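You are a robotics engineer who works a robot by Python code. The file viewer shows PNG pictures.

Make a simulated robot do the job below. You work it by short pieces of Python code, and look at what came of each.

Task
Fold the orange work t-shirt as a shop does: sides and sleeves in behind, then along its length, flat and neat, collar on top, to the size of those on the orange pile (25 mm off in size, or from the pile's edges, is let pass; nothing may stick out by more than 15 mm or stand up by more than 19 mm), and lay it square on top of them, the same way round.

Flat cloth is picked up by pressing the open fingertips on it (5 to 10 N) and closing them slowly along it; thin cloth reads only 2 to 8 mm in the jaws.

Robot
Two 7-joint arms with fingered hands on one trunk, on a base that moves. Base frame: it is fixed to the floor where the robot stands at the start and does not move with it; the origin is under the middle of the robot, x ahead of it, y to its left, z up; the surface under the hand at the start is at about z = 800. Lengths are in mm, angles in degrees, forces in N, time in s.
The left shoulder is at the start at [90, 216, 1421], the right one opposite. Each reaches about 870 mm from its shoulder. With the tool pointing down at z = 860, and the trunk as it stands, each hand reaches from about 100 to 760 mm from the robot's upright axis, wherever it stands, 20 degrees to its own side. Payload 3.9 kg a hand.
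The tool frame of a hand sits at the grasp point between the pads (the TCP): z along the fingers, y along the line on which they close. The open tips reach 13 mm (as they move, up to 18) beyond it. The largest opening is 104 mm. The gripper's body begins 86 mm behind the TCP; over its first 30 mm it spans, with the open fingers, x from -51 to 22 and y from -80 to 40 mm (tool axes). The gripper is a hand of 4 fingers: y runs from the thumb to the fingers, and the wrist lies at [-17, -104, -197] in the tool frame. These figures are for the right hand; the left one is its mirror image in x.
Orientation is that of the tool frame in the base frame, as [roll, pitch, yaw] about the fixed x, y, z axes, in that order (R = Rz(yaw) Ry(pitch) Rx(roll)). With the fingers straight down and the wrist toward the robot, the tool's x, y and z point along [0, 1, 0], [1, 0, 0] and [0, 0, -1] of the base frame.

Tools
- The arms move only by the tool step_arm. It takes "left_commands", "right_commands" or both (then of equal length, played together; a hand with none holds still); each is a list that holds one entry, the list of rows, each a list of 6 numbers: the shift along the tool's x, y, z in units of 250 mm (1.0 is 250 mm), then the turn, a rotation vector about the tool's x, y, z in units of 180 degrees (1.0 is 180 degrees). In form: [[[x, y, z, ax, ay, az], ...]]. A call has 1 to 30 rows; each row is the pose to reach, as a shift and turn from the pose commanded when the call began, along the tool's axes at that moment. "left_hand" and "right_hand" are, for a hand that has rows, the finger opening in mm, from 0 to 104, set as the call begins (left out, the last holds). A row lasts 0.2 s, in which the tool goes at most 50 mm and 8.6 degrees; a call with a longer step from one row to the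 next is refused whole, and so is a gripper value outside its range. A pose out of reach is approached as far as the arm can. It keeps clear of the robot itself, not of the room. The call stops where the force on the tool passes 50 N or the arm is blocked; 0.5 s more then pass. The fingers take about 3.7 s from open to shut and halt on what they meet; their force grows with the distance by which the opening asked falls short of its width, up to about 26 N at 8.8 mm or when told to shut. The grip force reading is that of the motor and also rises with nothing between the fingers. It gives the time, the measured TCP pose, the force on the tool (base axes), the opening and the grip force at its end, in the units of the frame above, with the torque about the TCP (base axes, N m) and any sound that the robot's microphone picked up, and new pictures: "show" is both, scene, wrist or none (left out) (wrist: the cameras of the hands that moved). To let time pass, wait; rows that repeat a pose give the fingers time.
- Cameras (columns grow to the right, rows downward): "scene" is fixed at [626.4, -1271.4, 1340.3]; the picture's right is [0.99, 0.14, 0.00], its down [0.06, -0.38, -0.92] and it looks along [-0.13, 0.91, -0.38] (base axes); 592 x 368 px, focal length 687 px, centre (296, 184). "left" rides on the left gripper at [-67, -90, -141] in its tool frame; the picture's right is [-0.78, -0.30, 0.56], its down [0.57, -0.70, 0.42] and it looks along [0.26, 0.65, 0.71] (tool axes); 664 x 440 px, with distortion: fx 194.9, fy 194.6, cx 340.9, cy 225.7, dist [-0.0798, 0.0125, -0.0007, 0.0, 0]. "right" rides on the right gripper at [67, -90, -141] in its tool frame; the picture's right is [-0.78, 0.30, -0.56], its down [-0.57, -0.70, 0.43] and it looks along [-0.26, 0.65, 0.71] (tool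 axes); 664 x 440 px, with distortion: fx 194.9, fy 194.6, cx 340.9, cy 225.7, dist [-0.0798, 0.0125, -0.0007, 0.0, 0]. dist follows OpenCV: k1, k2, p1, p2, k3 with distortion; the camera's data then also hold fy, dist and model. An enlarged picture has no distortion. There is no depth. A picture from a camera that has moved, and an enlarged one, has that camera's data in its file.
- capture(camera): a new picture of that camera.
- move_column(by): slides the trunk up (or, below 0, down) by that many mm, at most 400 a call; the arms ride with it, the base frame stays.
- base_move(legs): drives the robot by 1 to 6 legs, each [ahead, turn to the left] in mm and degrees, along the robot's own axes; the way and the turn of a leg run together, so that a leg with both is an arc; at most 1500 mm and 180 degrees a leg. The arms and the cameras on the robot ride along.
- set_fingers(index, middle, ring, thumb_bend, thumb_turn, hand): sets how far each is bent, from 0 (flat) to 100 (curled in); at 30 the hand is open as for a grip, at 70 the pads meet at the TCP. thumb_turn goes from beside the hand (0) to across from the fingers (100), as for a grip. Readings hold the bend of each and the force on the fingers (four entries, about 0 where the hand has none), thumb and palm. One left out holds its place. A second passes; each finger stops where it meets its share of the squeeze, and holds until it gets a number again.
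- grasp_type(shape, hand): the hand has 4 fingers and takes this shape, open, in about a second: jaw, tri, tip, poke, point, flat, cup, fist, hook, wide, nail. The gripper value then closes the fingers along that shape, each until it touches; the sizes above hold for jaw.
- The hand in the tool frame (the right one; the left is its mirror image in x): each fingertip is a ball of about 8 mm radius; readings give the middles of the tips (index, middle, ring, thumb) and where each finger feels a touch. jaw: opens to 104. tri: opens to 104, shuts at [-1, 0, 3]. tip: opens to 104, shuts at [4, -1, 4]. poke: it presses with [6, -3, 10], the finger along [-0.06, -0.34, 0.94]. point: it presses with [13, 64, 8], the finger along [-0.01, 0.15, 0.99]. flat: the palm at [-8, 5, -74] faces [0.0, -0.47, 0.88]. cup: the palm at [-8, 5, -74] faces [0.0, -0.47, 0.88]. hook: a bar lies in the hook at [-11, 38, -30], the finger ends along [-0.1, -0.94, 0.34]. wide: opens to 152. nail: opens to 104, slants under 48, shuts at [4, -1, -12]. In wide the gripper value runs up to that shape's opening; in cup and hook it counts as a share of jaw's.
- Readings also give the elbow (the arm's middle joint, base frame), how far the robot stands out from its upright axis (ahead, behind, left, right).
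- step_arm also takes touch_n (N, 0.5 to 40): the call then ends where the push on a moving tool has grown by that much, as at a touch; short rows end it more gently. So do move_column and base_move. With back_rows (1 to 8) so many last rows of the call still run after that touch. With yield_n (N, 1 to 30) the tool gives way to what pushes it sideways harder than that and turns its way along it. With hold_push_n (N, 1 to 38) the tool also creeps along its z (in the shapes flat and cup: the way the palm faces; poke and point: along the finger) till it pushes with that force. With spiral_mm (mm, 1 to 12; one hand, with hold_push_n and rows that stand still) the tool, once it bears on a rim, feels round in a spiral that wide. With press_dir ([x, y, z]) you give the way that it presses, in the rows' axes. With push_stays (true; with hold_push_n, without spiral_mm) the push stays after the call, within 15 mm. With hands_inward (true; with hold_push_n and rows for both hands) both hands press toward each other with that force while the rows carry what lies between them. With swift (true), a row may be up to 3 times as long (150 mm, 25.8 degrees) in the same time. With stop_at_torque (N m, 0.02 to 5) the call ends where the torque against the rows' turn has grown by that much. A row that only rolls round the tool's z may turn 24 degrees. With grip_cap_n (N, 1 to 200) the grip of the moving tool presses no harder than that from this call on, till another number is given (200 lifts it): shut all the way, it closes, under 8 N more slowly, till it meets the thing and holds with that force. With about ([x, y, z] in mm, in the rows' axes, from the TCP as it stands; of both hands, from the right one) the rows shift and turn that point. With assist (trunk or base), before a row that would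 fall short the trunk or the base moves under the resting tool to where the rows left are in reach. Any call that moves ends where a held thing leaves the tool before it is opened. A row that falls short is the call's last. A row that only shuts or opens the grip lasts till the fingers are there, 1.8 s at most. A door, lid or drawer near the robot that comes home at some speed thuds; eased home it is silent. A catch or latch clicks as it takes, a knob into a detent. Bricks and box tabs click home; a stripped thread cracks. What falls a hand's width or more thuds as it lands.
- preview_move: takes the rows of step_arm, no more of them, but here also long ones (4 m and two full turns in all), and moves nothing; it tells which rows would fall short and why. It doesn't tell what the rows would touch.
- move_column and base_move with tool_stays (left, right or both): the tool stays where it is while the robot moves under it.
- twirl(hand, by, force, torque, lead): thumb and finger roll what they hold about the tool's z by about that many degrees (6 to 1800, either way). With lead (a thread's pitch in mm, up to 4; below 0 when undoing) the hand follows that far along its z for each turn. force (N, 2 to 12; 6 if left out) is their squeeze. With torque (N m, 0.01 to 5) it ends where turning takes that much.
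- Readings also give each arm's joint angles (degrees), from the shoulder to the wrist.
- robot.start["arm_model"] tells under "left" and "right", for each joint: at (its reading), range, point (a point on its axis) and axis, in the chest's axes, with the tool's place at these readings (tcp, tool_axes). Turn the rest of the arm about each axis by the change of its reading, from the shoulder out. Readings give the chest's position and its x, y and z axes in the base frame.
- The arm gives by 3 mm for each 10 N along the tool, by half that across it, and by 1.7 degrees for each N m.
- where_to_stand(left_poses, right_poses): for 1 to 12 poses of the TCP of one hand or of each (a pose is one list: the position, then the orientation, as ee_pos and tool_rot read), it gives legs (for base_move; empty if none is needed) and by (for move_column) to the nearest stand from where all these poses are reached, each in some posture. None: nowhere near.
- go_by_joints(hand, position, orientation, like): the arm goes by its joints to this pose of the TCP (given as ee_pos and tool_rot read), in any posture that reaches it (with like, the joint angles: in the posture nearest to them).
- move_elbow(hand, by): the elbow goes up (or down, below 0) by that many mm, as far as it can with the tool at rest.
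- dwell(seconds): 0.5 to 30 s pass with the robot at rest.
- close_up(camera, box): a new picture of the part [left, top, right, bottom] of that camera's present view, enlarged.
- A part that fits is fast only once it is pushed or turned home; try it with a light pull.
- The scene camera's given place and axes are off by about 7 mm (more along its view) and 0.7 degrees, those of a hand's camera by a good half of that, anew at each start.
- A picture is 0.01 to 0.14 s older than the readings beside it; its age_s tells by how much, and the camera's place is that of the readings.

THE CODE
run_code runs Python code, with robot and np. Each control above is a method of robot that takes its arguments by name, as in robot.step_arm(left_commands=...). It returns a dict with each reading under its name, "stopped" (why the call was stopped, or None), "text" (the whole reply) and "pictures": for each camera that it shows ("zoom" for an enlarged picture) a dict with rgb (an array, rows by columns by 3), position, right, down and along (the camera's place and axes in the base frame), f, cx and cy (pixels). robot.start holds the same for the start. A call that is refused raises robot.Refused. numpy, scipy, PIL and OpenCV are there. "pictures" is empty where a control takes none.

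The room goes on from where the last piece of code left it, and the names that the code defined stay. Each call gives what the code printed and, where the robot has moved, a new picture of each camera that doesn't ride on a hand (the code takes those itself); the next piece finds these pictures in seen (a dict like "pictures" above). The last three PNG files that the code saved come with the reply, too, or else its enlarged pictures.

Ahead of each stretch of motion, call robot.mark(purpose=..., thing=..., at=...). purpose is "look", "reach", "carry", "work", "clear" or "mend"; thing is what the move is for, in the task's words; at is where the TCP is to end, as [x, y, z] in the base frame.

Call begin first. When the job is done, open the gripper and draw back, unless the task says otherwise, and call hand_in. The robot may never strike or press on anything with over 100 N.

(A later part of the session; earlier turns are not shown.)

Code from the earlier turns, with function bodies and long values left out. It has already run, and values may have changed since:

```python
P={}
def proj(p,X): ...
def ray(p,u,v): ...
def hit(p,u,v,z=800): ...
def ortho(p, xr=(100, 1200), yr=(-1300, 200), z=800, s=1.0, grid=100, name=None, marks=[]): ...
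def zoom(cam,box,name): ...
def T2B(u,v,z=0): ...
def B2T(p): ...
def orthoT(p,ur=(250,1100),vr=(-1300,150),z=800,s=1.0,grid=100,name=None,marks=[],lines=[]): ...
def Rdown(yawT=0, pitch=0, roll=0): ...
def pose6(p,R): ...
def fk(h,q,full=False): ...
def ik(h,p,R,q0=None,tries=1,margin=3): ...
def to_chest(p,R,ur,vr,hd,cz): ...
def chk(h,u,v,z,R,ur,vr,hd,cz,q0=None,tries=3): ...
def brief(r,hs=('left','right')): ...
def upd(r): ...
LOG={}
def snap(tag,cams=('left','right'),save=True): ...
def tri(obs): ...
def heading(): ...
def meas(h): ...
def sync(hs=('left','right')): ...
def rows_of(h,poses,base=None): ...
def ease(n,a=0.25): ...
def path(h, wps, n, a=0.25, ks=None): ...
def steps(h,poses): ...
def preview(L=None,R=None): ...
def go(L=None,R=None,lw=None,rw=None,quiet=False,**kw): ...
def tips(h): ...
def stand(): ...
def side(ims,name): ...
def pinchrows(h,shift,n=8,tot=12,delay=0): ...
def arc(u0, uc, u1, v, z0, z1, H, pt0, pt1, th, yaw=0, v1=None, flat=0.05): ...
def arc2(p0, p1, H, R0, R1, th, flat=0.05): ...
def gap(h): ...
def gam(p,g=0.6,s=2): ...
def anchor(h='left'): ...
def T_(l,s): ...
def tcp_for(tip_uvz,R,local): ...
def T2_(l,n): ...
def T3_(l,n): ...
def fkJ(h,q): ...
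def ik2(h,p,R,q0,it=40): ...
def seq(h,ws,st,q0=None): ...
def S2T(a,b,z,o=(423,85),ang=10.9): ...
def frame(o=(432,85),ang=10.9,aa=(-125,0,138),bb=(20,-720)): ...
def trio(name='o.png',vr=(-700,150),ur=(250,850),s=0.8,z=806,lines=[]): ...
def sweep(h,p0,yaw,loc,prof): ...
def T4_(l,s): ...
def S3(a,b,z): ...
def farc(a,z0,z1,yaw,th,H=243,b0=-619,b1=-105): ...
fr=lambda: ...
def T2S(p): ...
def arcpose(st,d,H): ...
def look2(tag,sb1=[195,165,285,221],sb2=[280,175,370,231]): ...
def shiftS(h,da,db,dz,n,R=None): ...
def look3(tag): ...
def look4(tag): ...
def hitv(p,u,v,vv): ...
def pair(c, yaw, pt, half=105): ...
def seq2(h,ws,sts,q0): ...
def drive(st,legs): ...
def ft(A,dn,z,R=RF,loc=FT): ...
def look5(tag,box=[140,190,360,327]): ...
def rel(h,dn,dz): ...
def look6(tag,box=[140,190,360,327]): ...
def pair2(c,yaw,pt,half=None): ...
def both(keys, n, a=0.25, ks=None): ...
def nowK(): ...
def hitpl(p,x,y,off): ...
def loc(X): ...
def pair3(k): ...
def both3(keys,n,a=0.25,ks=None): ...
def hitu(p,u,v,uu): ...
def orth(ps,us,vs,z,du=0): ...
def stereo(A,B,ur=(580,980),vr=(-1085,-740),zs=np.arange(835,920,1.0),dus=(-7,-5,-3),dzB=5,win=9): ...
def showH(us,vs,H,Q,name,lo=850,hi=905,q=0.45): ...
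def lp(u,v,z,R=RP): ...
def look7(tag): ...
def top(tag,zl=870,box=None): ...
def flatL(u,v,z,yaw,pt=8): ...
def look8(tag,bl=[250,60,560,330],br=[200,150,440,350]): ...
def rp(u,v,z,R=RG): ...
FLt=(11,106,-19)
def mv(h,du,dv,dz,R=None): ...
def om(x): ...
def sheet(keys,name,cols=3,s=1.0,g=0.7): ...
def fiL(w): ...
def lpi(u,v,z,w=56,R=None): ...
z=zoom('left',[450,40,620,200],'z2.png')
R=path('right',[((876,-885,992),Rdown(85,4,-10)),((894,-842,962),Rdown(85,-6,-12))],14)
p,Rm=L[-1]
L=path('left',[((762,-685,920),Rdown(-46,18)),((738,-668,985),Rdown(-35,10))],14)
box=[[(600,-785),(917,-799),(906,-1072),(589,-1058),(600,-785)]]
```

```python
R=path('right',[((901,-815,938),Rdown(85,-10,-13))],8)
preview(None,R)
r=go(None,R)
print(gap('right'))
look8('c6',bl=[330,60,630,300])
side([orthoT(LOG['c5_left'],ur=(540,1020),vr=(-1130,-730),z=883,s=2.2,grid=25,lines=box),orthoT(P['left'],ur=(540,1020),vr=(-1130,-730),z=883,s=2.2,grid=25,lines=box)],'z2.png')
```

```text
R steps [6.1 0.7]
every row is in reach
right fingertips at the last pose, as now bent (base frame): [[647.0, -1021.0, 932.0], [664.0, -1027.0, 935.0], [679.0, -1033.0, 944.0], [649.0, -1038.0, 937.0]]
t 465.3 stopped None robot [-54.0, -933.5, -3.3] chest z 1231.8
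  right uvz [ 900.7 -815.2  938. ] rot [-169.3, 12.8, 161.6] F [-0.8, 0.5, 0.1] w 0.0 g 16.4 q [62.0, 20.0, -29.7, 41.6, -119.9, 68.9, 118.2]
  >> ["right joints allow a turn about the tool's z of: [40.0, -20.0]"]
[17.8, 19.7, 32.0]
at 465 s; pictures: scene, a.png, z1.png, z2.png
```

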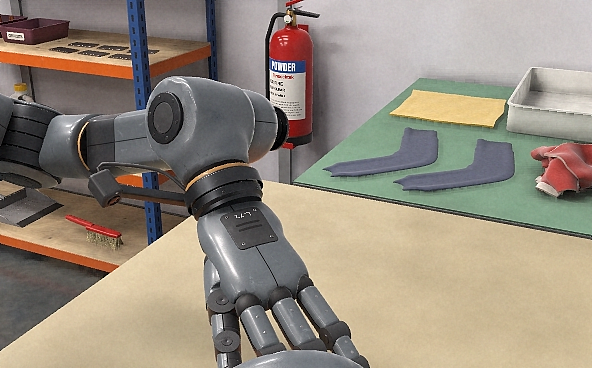

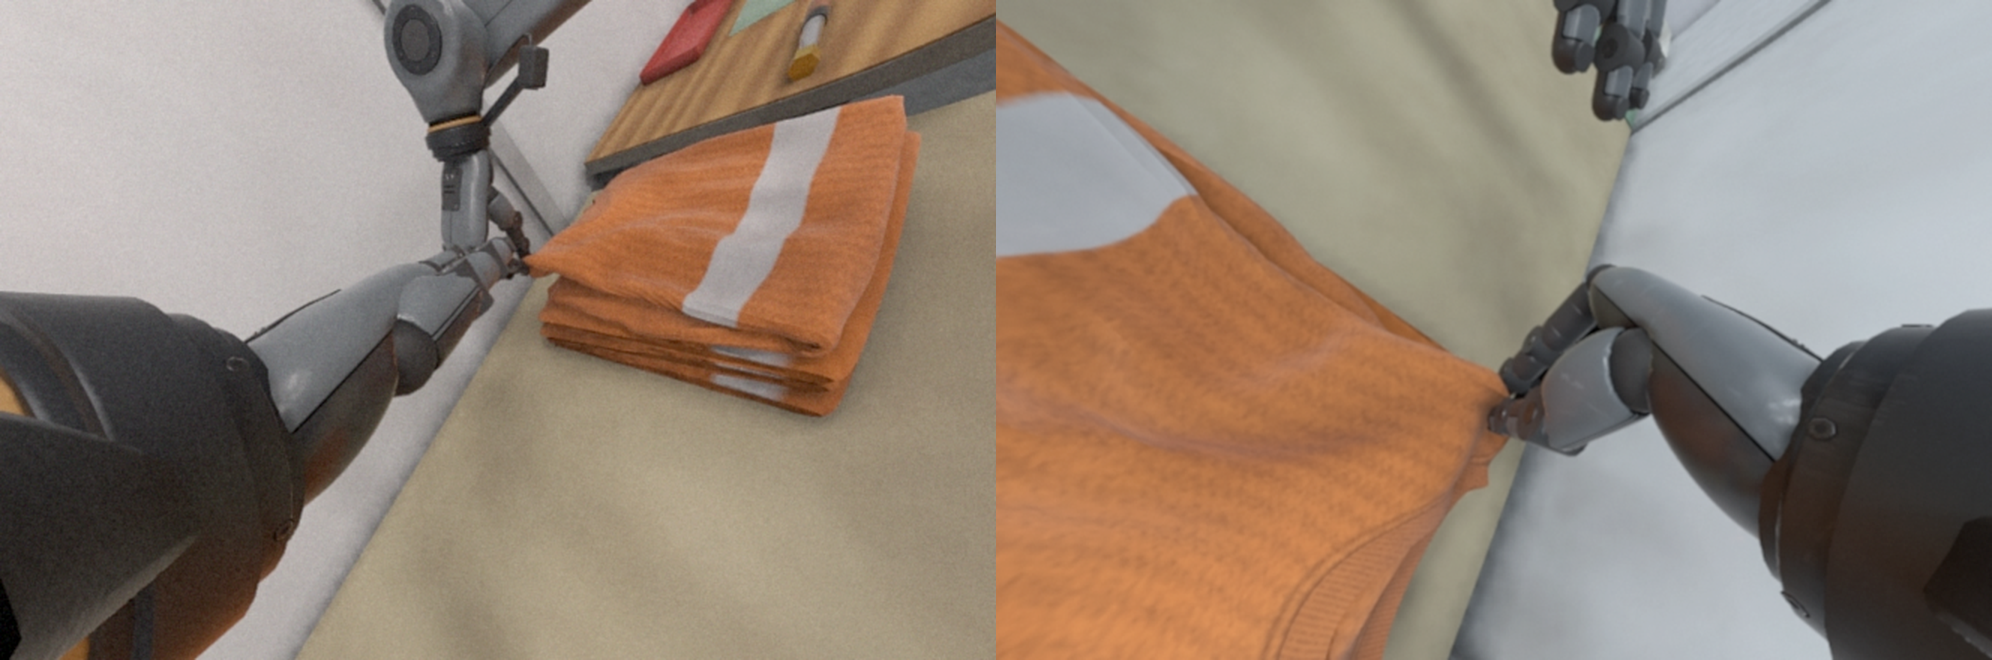

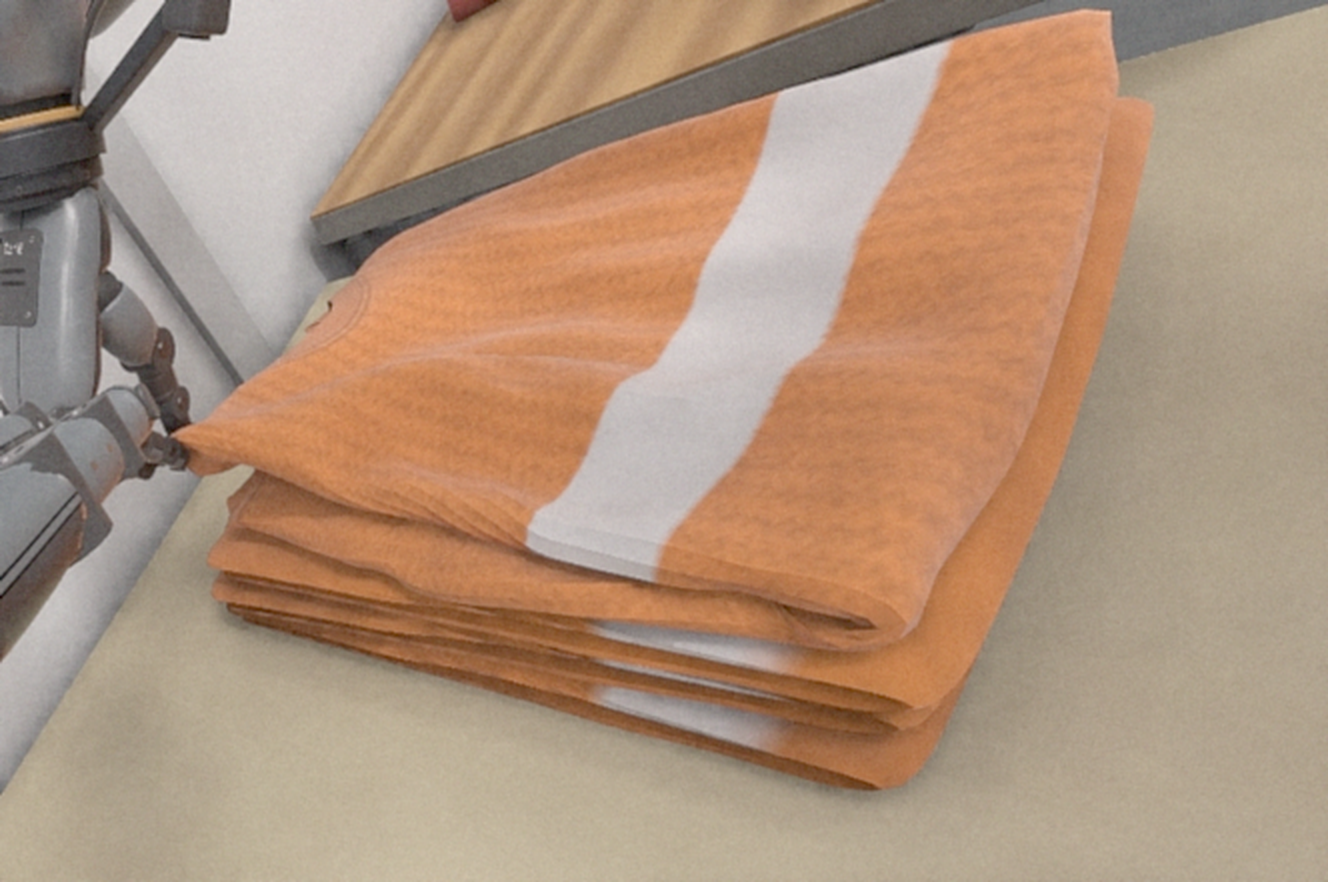

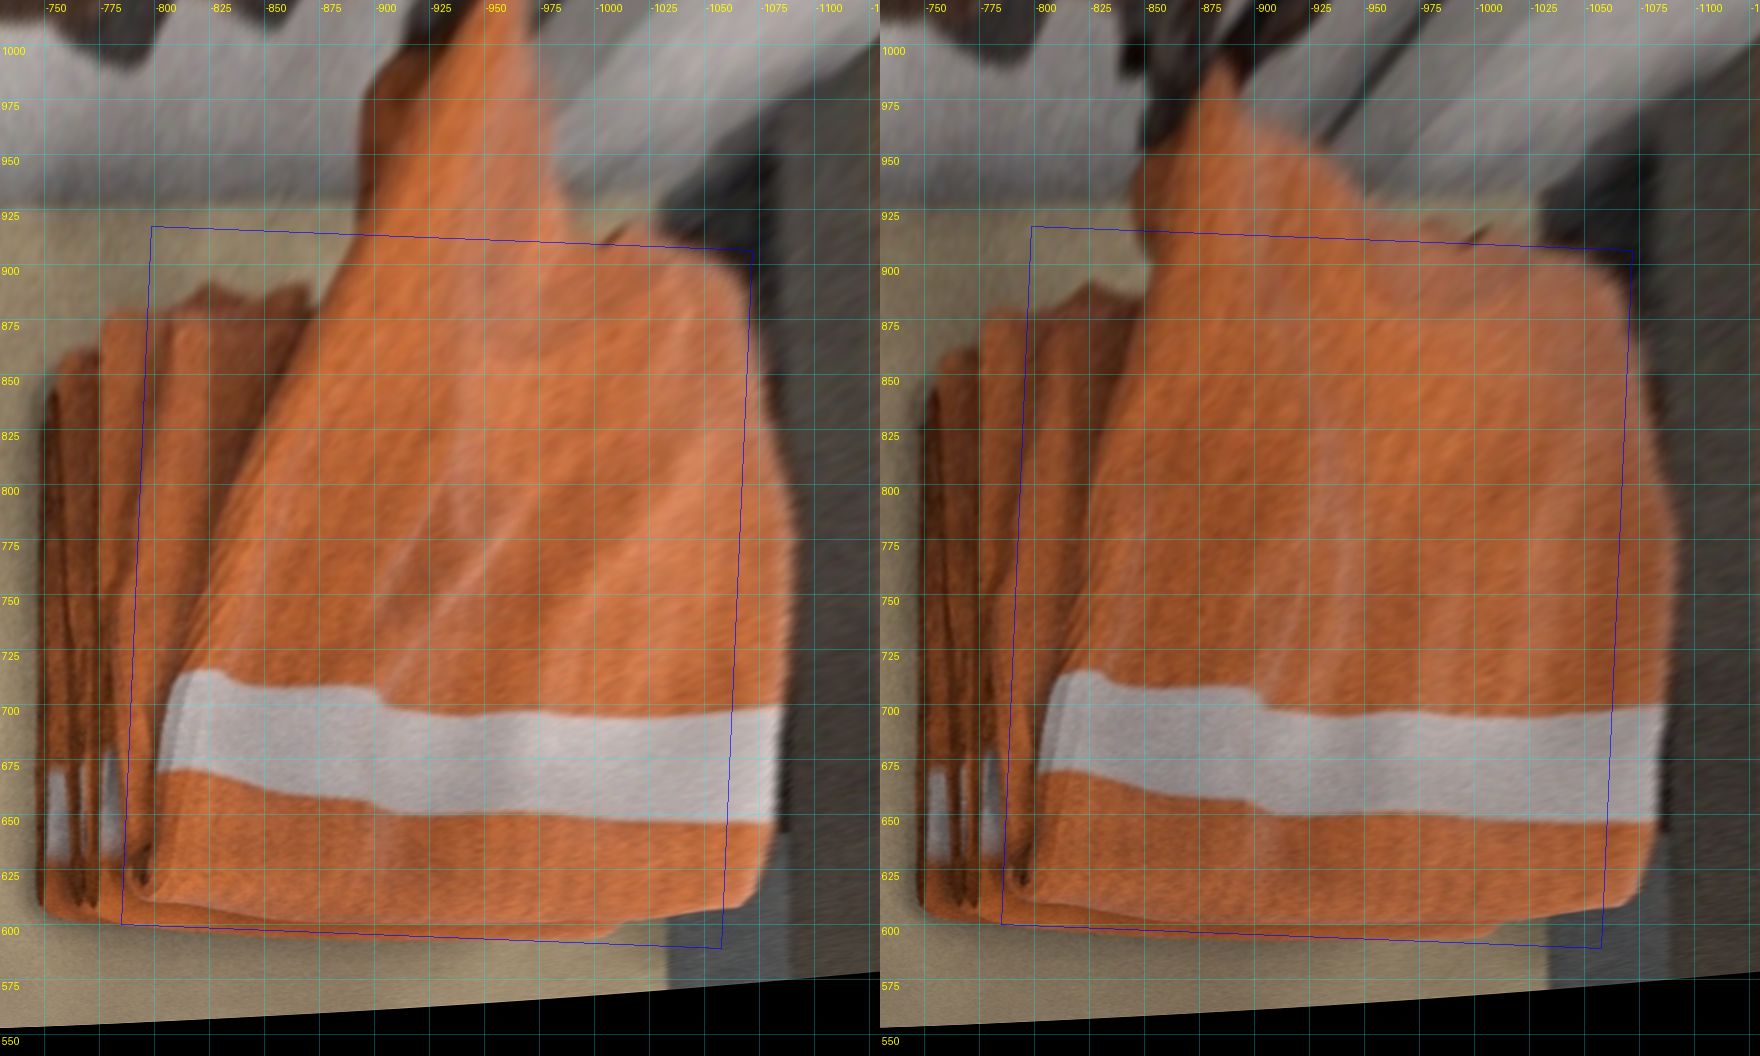

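```python
R=path('right',[((901,-803,968),Rdown(85,-6,-13))],7)
preview(None,R)
```

```text
R steps [6.2 0.8]
every row is in reach
right fingertips at the last pose, as now bent (base frame): [[651.0, -1009.0, 962.0], [667.0, -1015.0, 965.0], [683.0, -1022.0, 974.0], [652.0, -1026.0, 966.0]]
at 465 s; pictures: scene
```

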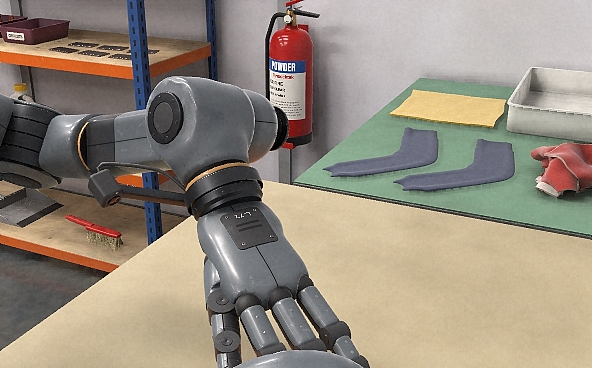

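```python
L=path('left',[mv('left',-22,0,8)],7)
r=go(L,R)
print(gap('right'))
look8('c7',bl=[330,60,630,300])
side([orthoT(LOG['c6_left'],ur=(540,1020),vr=(-1130,-730),z=883,s=2.2,grid=25,lines=box),orthoT(P['left'],ur=(540,1020),vr=(-1130,-730),z=883,s=2.2,grid=25,lines=box)],'z2.png')
```

```text
t 467.0 stopped None robot [-54.0, -933.5, -3.3] chest z 1231.8
  left uvz [ 716.7 -667.9  993.3] rot [170.0, 0.2, 39.5] F [0.5, -0.6, 0.0] w 96.0 g 0.0 q [23.6, 46.8, -14.4, 101.2, -109.6, 64.3, 158.1]
  right uvz [ 901.5 -803.4  968.5] rot [-173.4, 13.1, 160.7] F [-0.8, 0.2, -0.3] w 0.0 g 15.9 q [62.3, 20.8, -28.0, 44.4, -117.8, 69.3, 119.3]
  >> ["left joints allow a turn about the tool's z of: [340.0, -10.0]", "right joints allow a turn about the tool's z of: [40.0, -20.0]"]
[17.8, 19.7, 32.0]
at 467 s; pictures: scene, a.png, z1.png, z2.png
```

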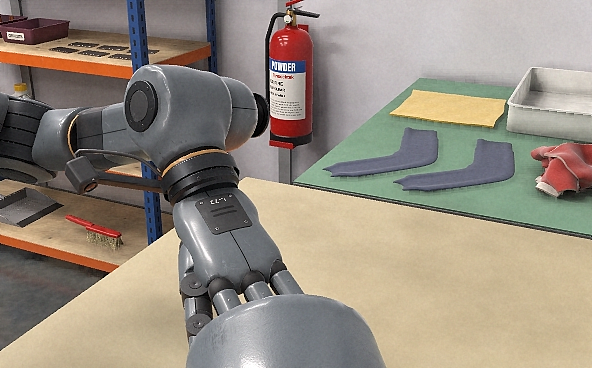

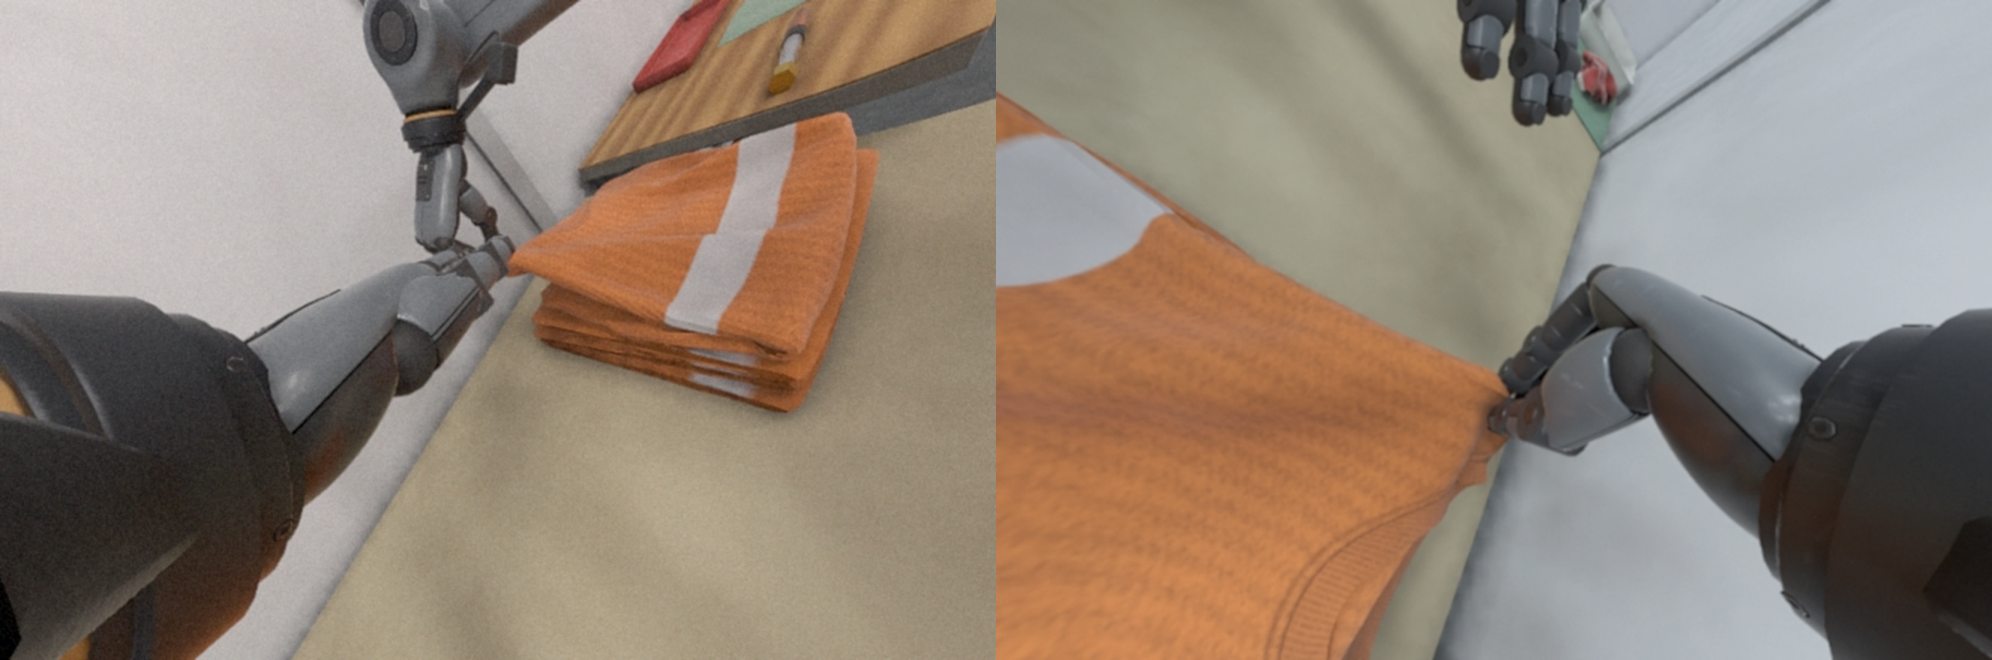

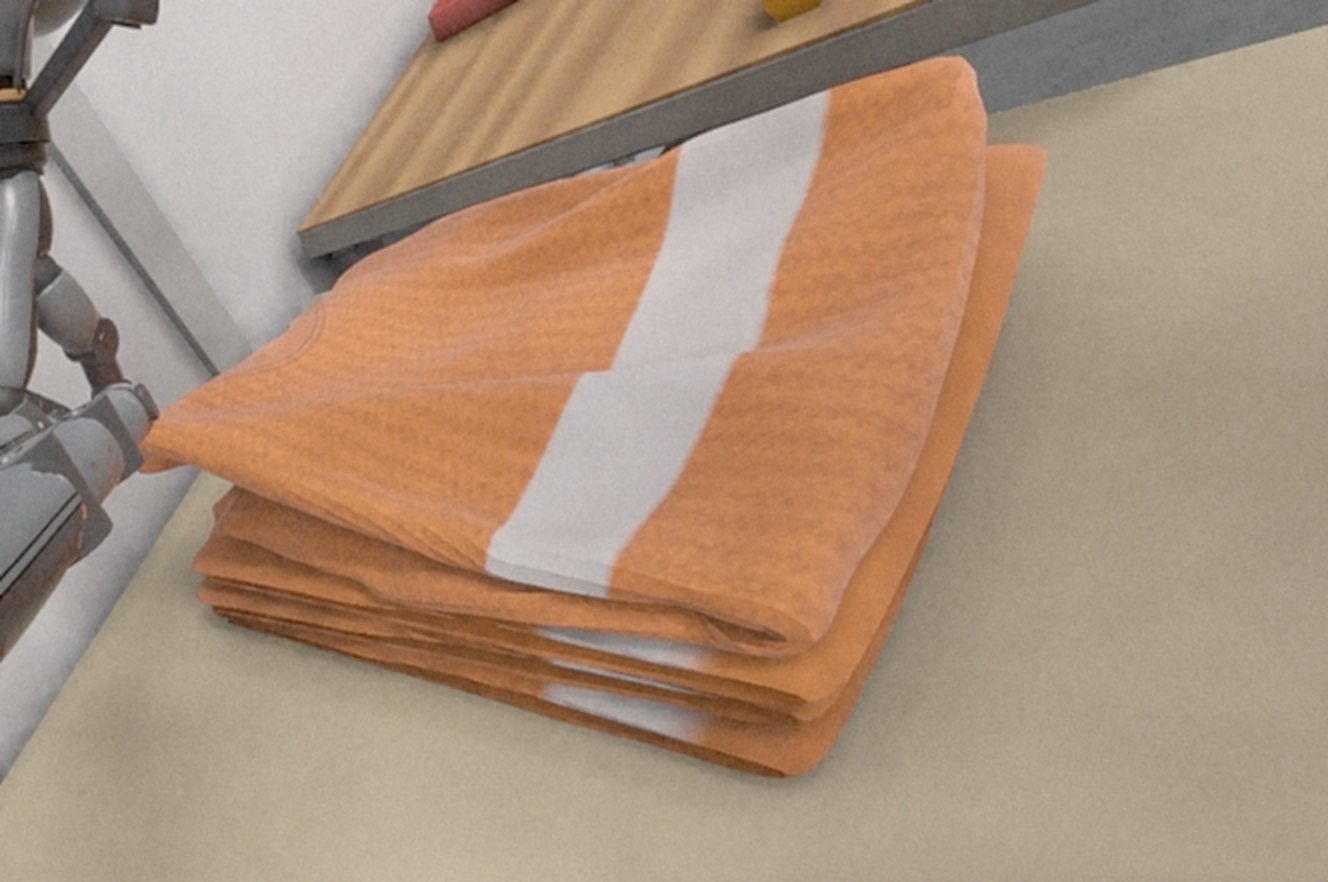

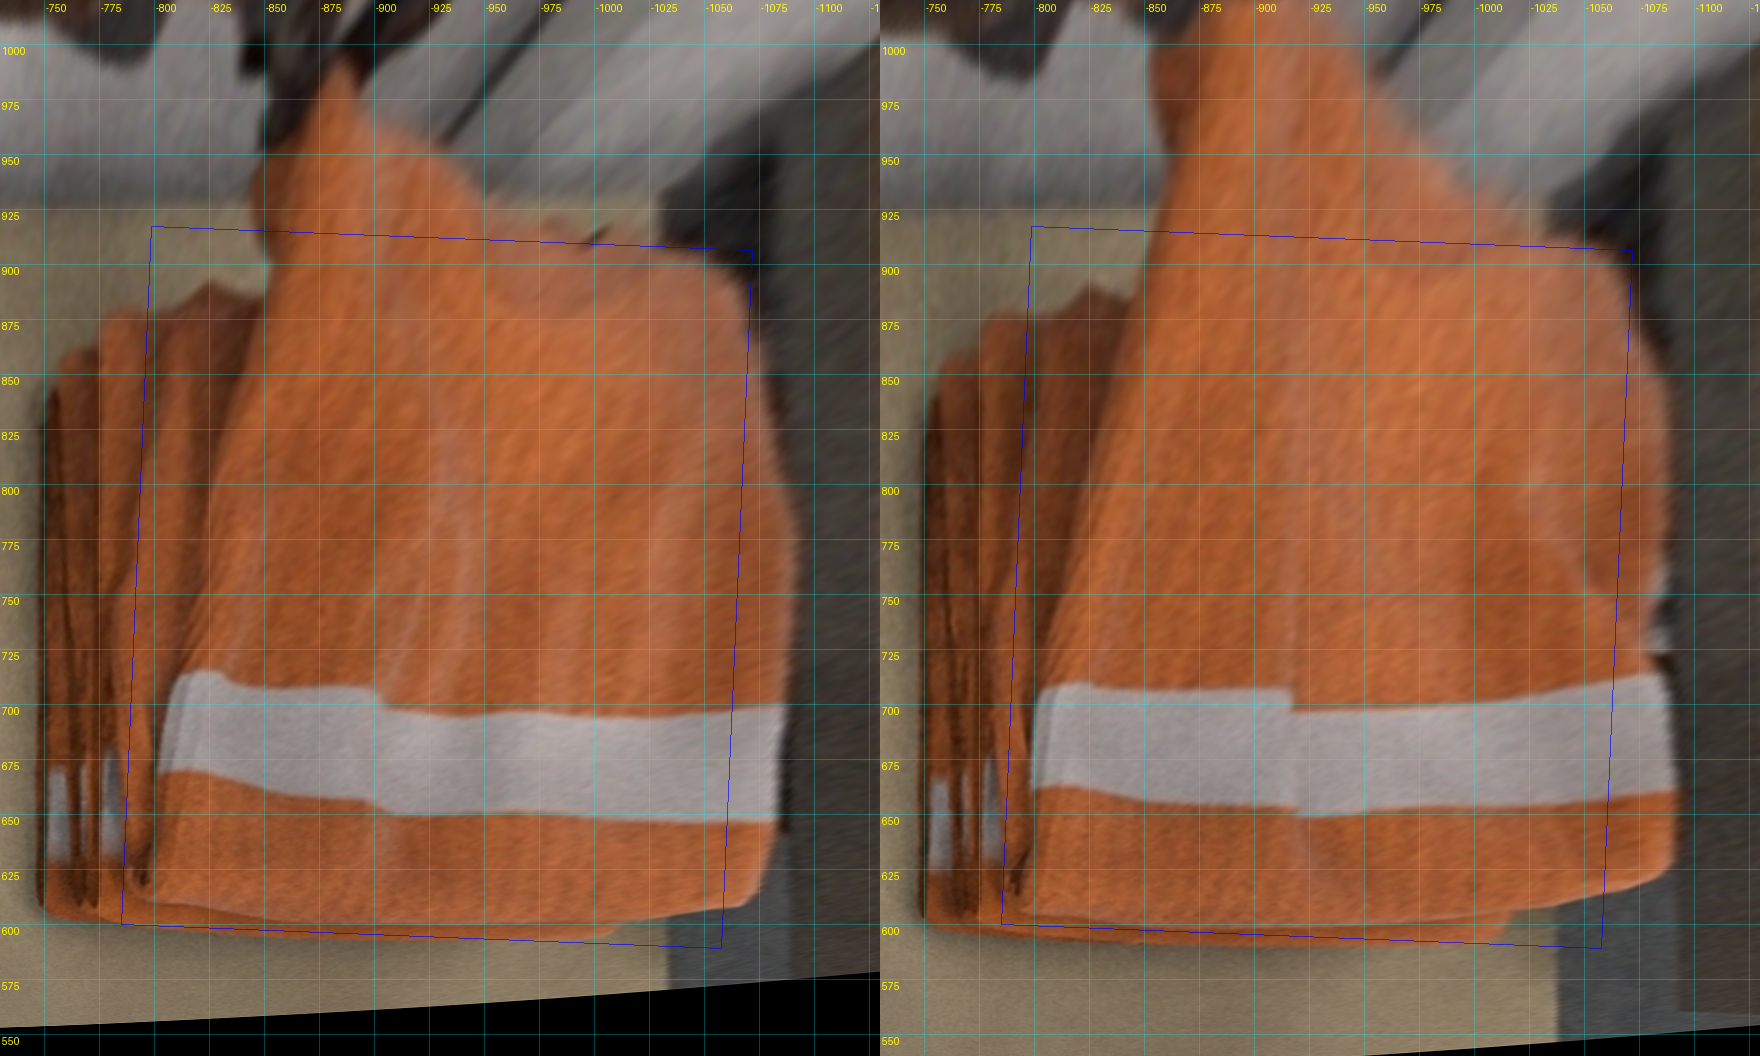

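```python
z=zoom('left',[360,100,450,190],'z1.png'); LOG['c7_z']=z; gam(z,0.8,2).save('z1.png')
z=zoom('right',[120,260,380,440],'z2.png'); LOG['c7_z2']=z; gam(z,0.8,2).save('z2.png')
print(B2T(P['left']['position']).round(),B2T(P['right']['position']).round())
print(list(LOG.keys())[-60:])
```

```text
[ 584. -656. 1116.] [ 798. -871. 1100.]
['d7_r', 'd8_left', 'd8_right', 'd8_l', 'd8_r', 'd9_left', 'd9_right', 'e0_left', 'e0_right', 'e0_l', 'e1_left', 'e1_right', 'e1_l', 'e1_r', 'e2_left', 'e2_right', 'e2_l', 'e2_r', 'e3_left', 'e3_right', 'e3_l', 'e3_r', 'e4_left', 'e4_right', 'e4_l', 'e4_r', 'e4_l2', 'e4_l3', 'e5_left', 'e5_right', 'e5_l', 'e5_r', 'e6_left', 'e6_right', 'e6_l', 'e6_r', 'e7_left', 'e7_right', 'e7_l', 'e7_r', 'e8_left', 'e8_right', 'e8_l', 'e8_r', 'e8_l2', 'e9_left', 'e9_right', 'e9_l', 'e9_r', 'e9_l2', 'e9_l3', 'f0_left', 'f0_right', 'f0_l', 'f0_r', 'f0_l2', 'c4_z', 'c4_z2', 'c7_z', 'c7_z2']
at 467 s; pictures: z1.png, z2.png
```

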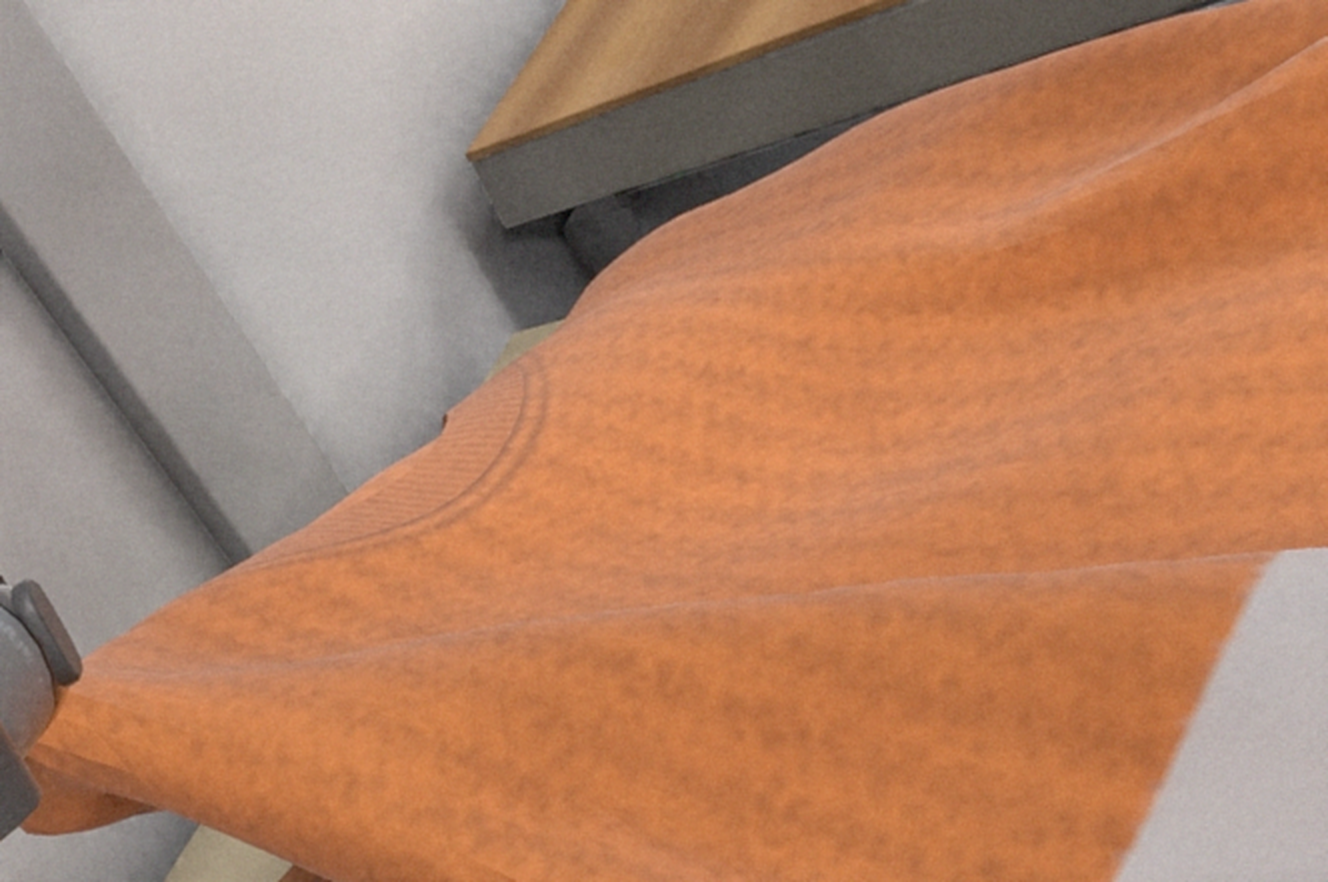

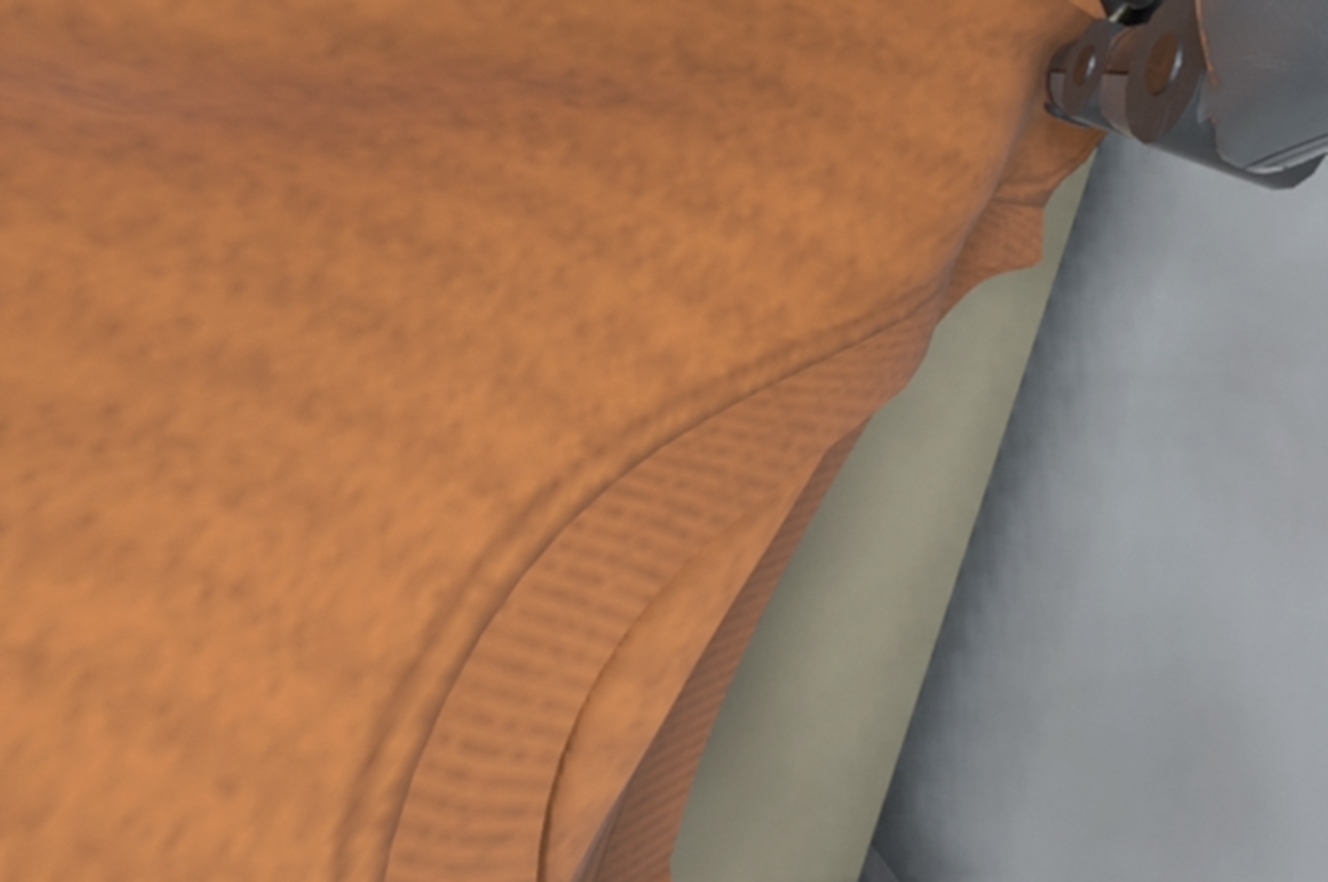

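```python
def curve3(kA,A,kB,B):
    B=np.array(B,float); t=np.linspace(0,len(B)-1,200); Bi=np.c_[np.interp(t,range(len(B)),B[:,0]),np.interp(t,range(len(B)),B[:,1])]
    for a in A:
        rs=[tri([(kA,a[0]/2,a[1]/2),(kB,b[0]/2,b[1]/2)]) for b in Bi]
        i=int(np.argmin([r[1][0] for r in rs])); print(a,Bi[i].round(),rs[i])
curve3('c7_z2',[(900,318),(760,390),(600,490),(480,630),(410,780),(385,880)],'c7_z',[(235,572),(300,555),(380,535),(450,500),(505,450),(527,400),(522,360)])
```

```text
(900, 318) [235. 572.] (array([ 892.6, -875.3,  940.8]), [8.6, 8.6])
(760, 390) [274. 562.] (array([ 884.7, -889. ,  931.2]), [0.1, 0.1])
(600, 490) [394. 528.] (array([ 871.3, -910.6,  918.4]), [0.0, 0.0])
(480, 630) [471. 481.] (array([ 867.5, -932.8,  910.4]), [0.0, 0.0])
(410, 780) [509. 442.] (array([ 871.8, -953. ,  904.2]), [0.0, 0.0])
(385, 880) [519. 418.] (array([ 877.2, -965.2,  901.5]), [0.1, 0.1])
at 467 s; pictures: none, as the robot has not moved
```

```python
for pt in (-10,-13,-16):
    R=path('right',[((904,-805,925),Rdown(85,(pt-6)/2,-13.5)),((911,-808,886),Rdown(85,pt,-14))],10)
    preview(None,R)
```

```text
R steps [11.   0.6]
every row is in reach
right fingertips at the last pose, as now bent (base frame): [[659.0, -1018.0, 880.0], [676.0, -1023.0, 884.0], [691.0, -1029.0, 892.0], [661.0, -1035.0, 885.0]]
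R steps [11.  1.]
every row is in reach
right fingertips at the last pose, as now bent (base frame): [[659.0, -1018.0, 880.0], [676.0, -1023.0, 883.0], [691.0, -1029.0, 892.0], [661.0, -1035.0, 886.0]]
R steps [11.   1.4]
every row is in reach
right fingertips at the last pose, as now bent (base frame): [[659.0, -1018.0, 880.0], [676.0, -1023.0, 883.0], [691.0, -1029.0, 892.0], [661.0, -1035.0, 886.0]]
at 467 s; pictures: scene
```

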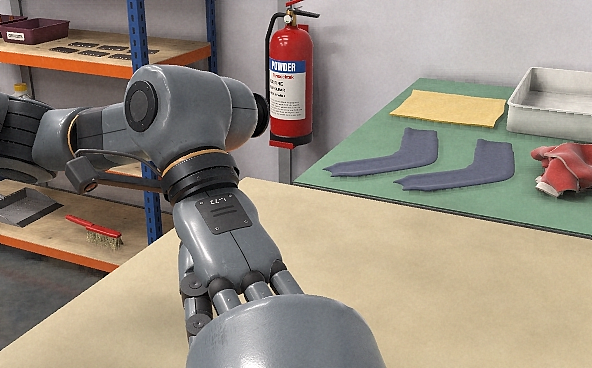

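```python
r=go(None,R)
print(gap('right'))
look8('g0',bl=[330,60,630,300])
side([orthoT(LOG['c6_left'],ur=(540,1020),vr=(-1130,-730),z=880,s=2.2,grid=25,lines=box),orthoT(P['left'],ur=(540,1020),vr=(-1130,-730),z=880,s=2.2,grid=25,lines=box)],'z2.png')
```

```text
t 469.5 stopped None robot [-54.0, -933.5, -3.3] chest z 1231.8
  right uvz [ 911.4 -808.9  885.8] rot [-163.2, 13.5, 163.3] F [-0.8, 0.9, 0.7] w 0.0 g 16.2 q [68.1, 12.2, -32.3, 22.0, -122.2, 62.1, 111.5]
  >> ["right joints allow a turn about the tool's z of: [40.0, 0.0]"]
[17.8, 19.7, 32.0]
at 470 s; pictures: scene, a.png, z1.png, z2.png
```

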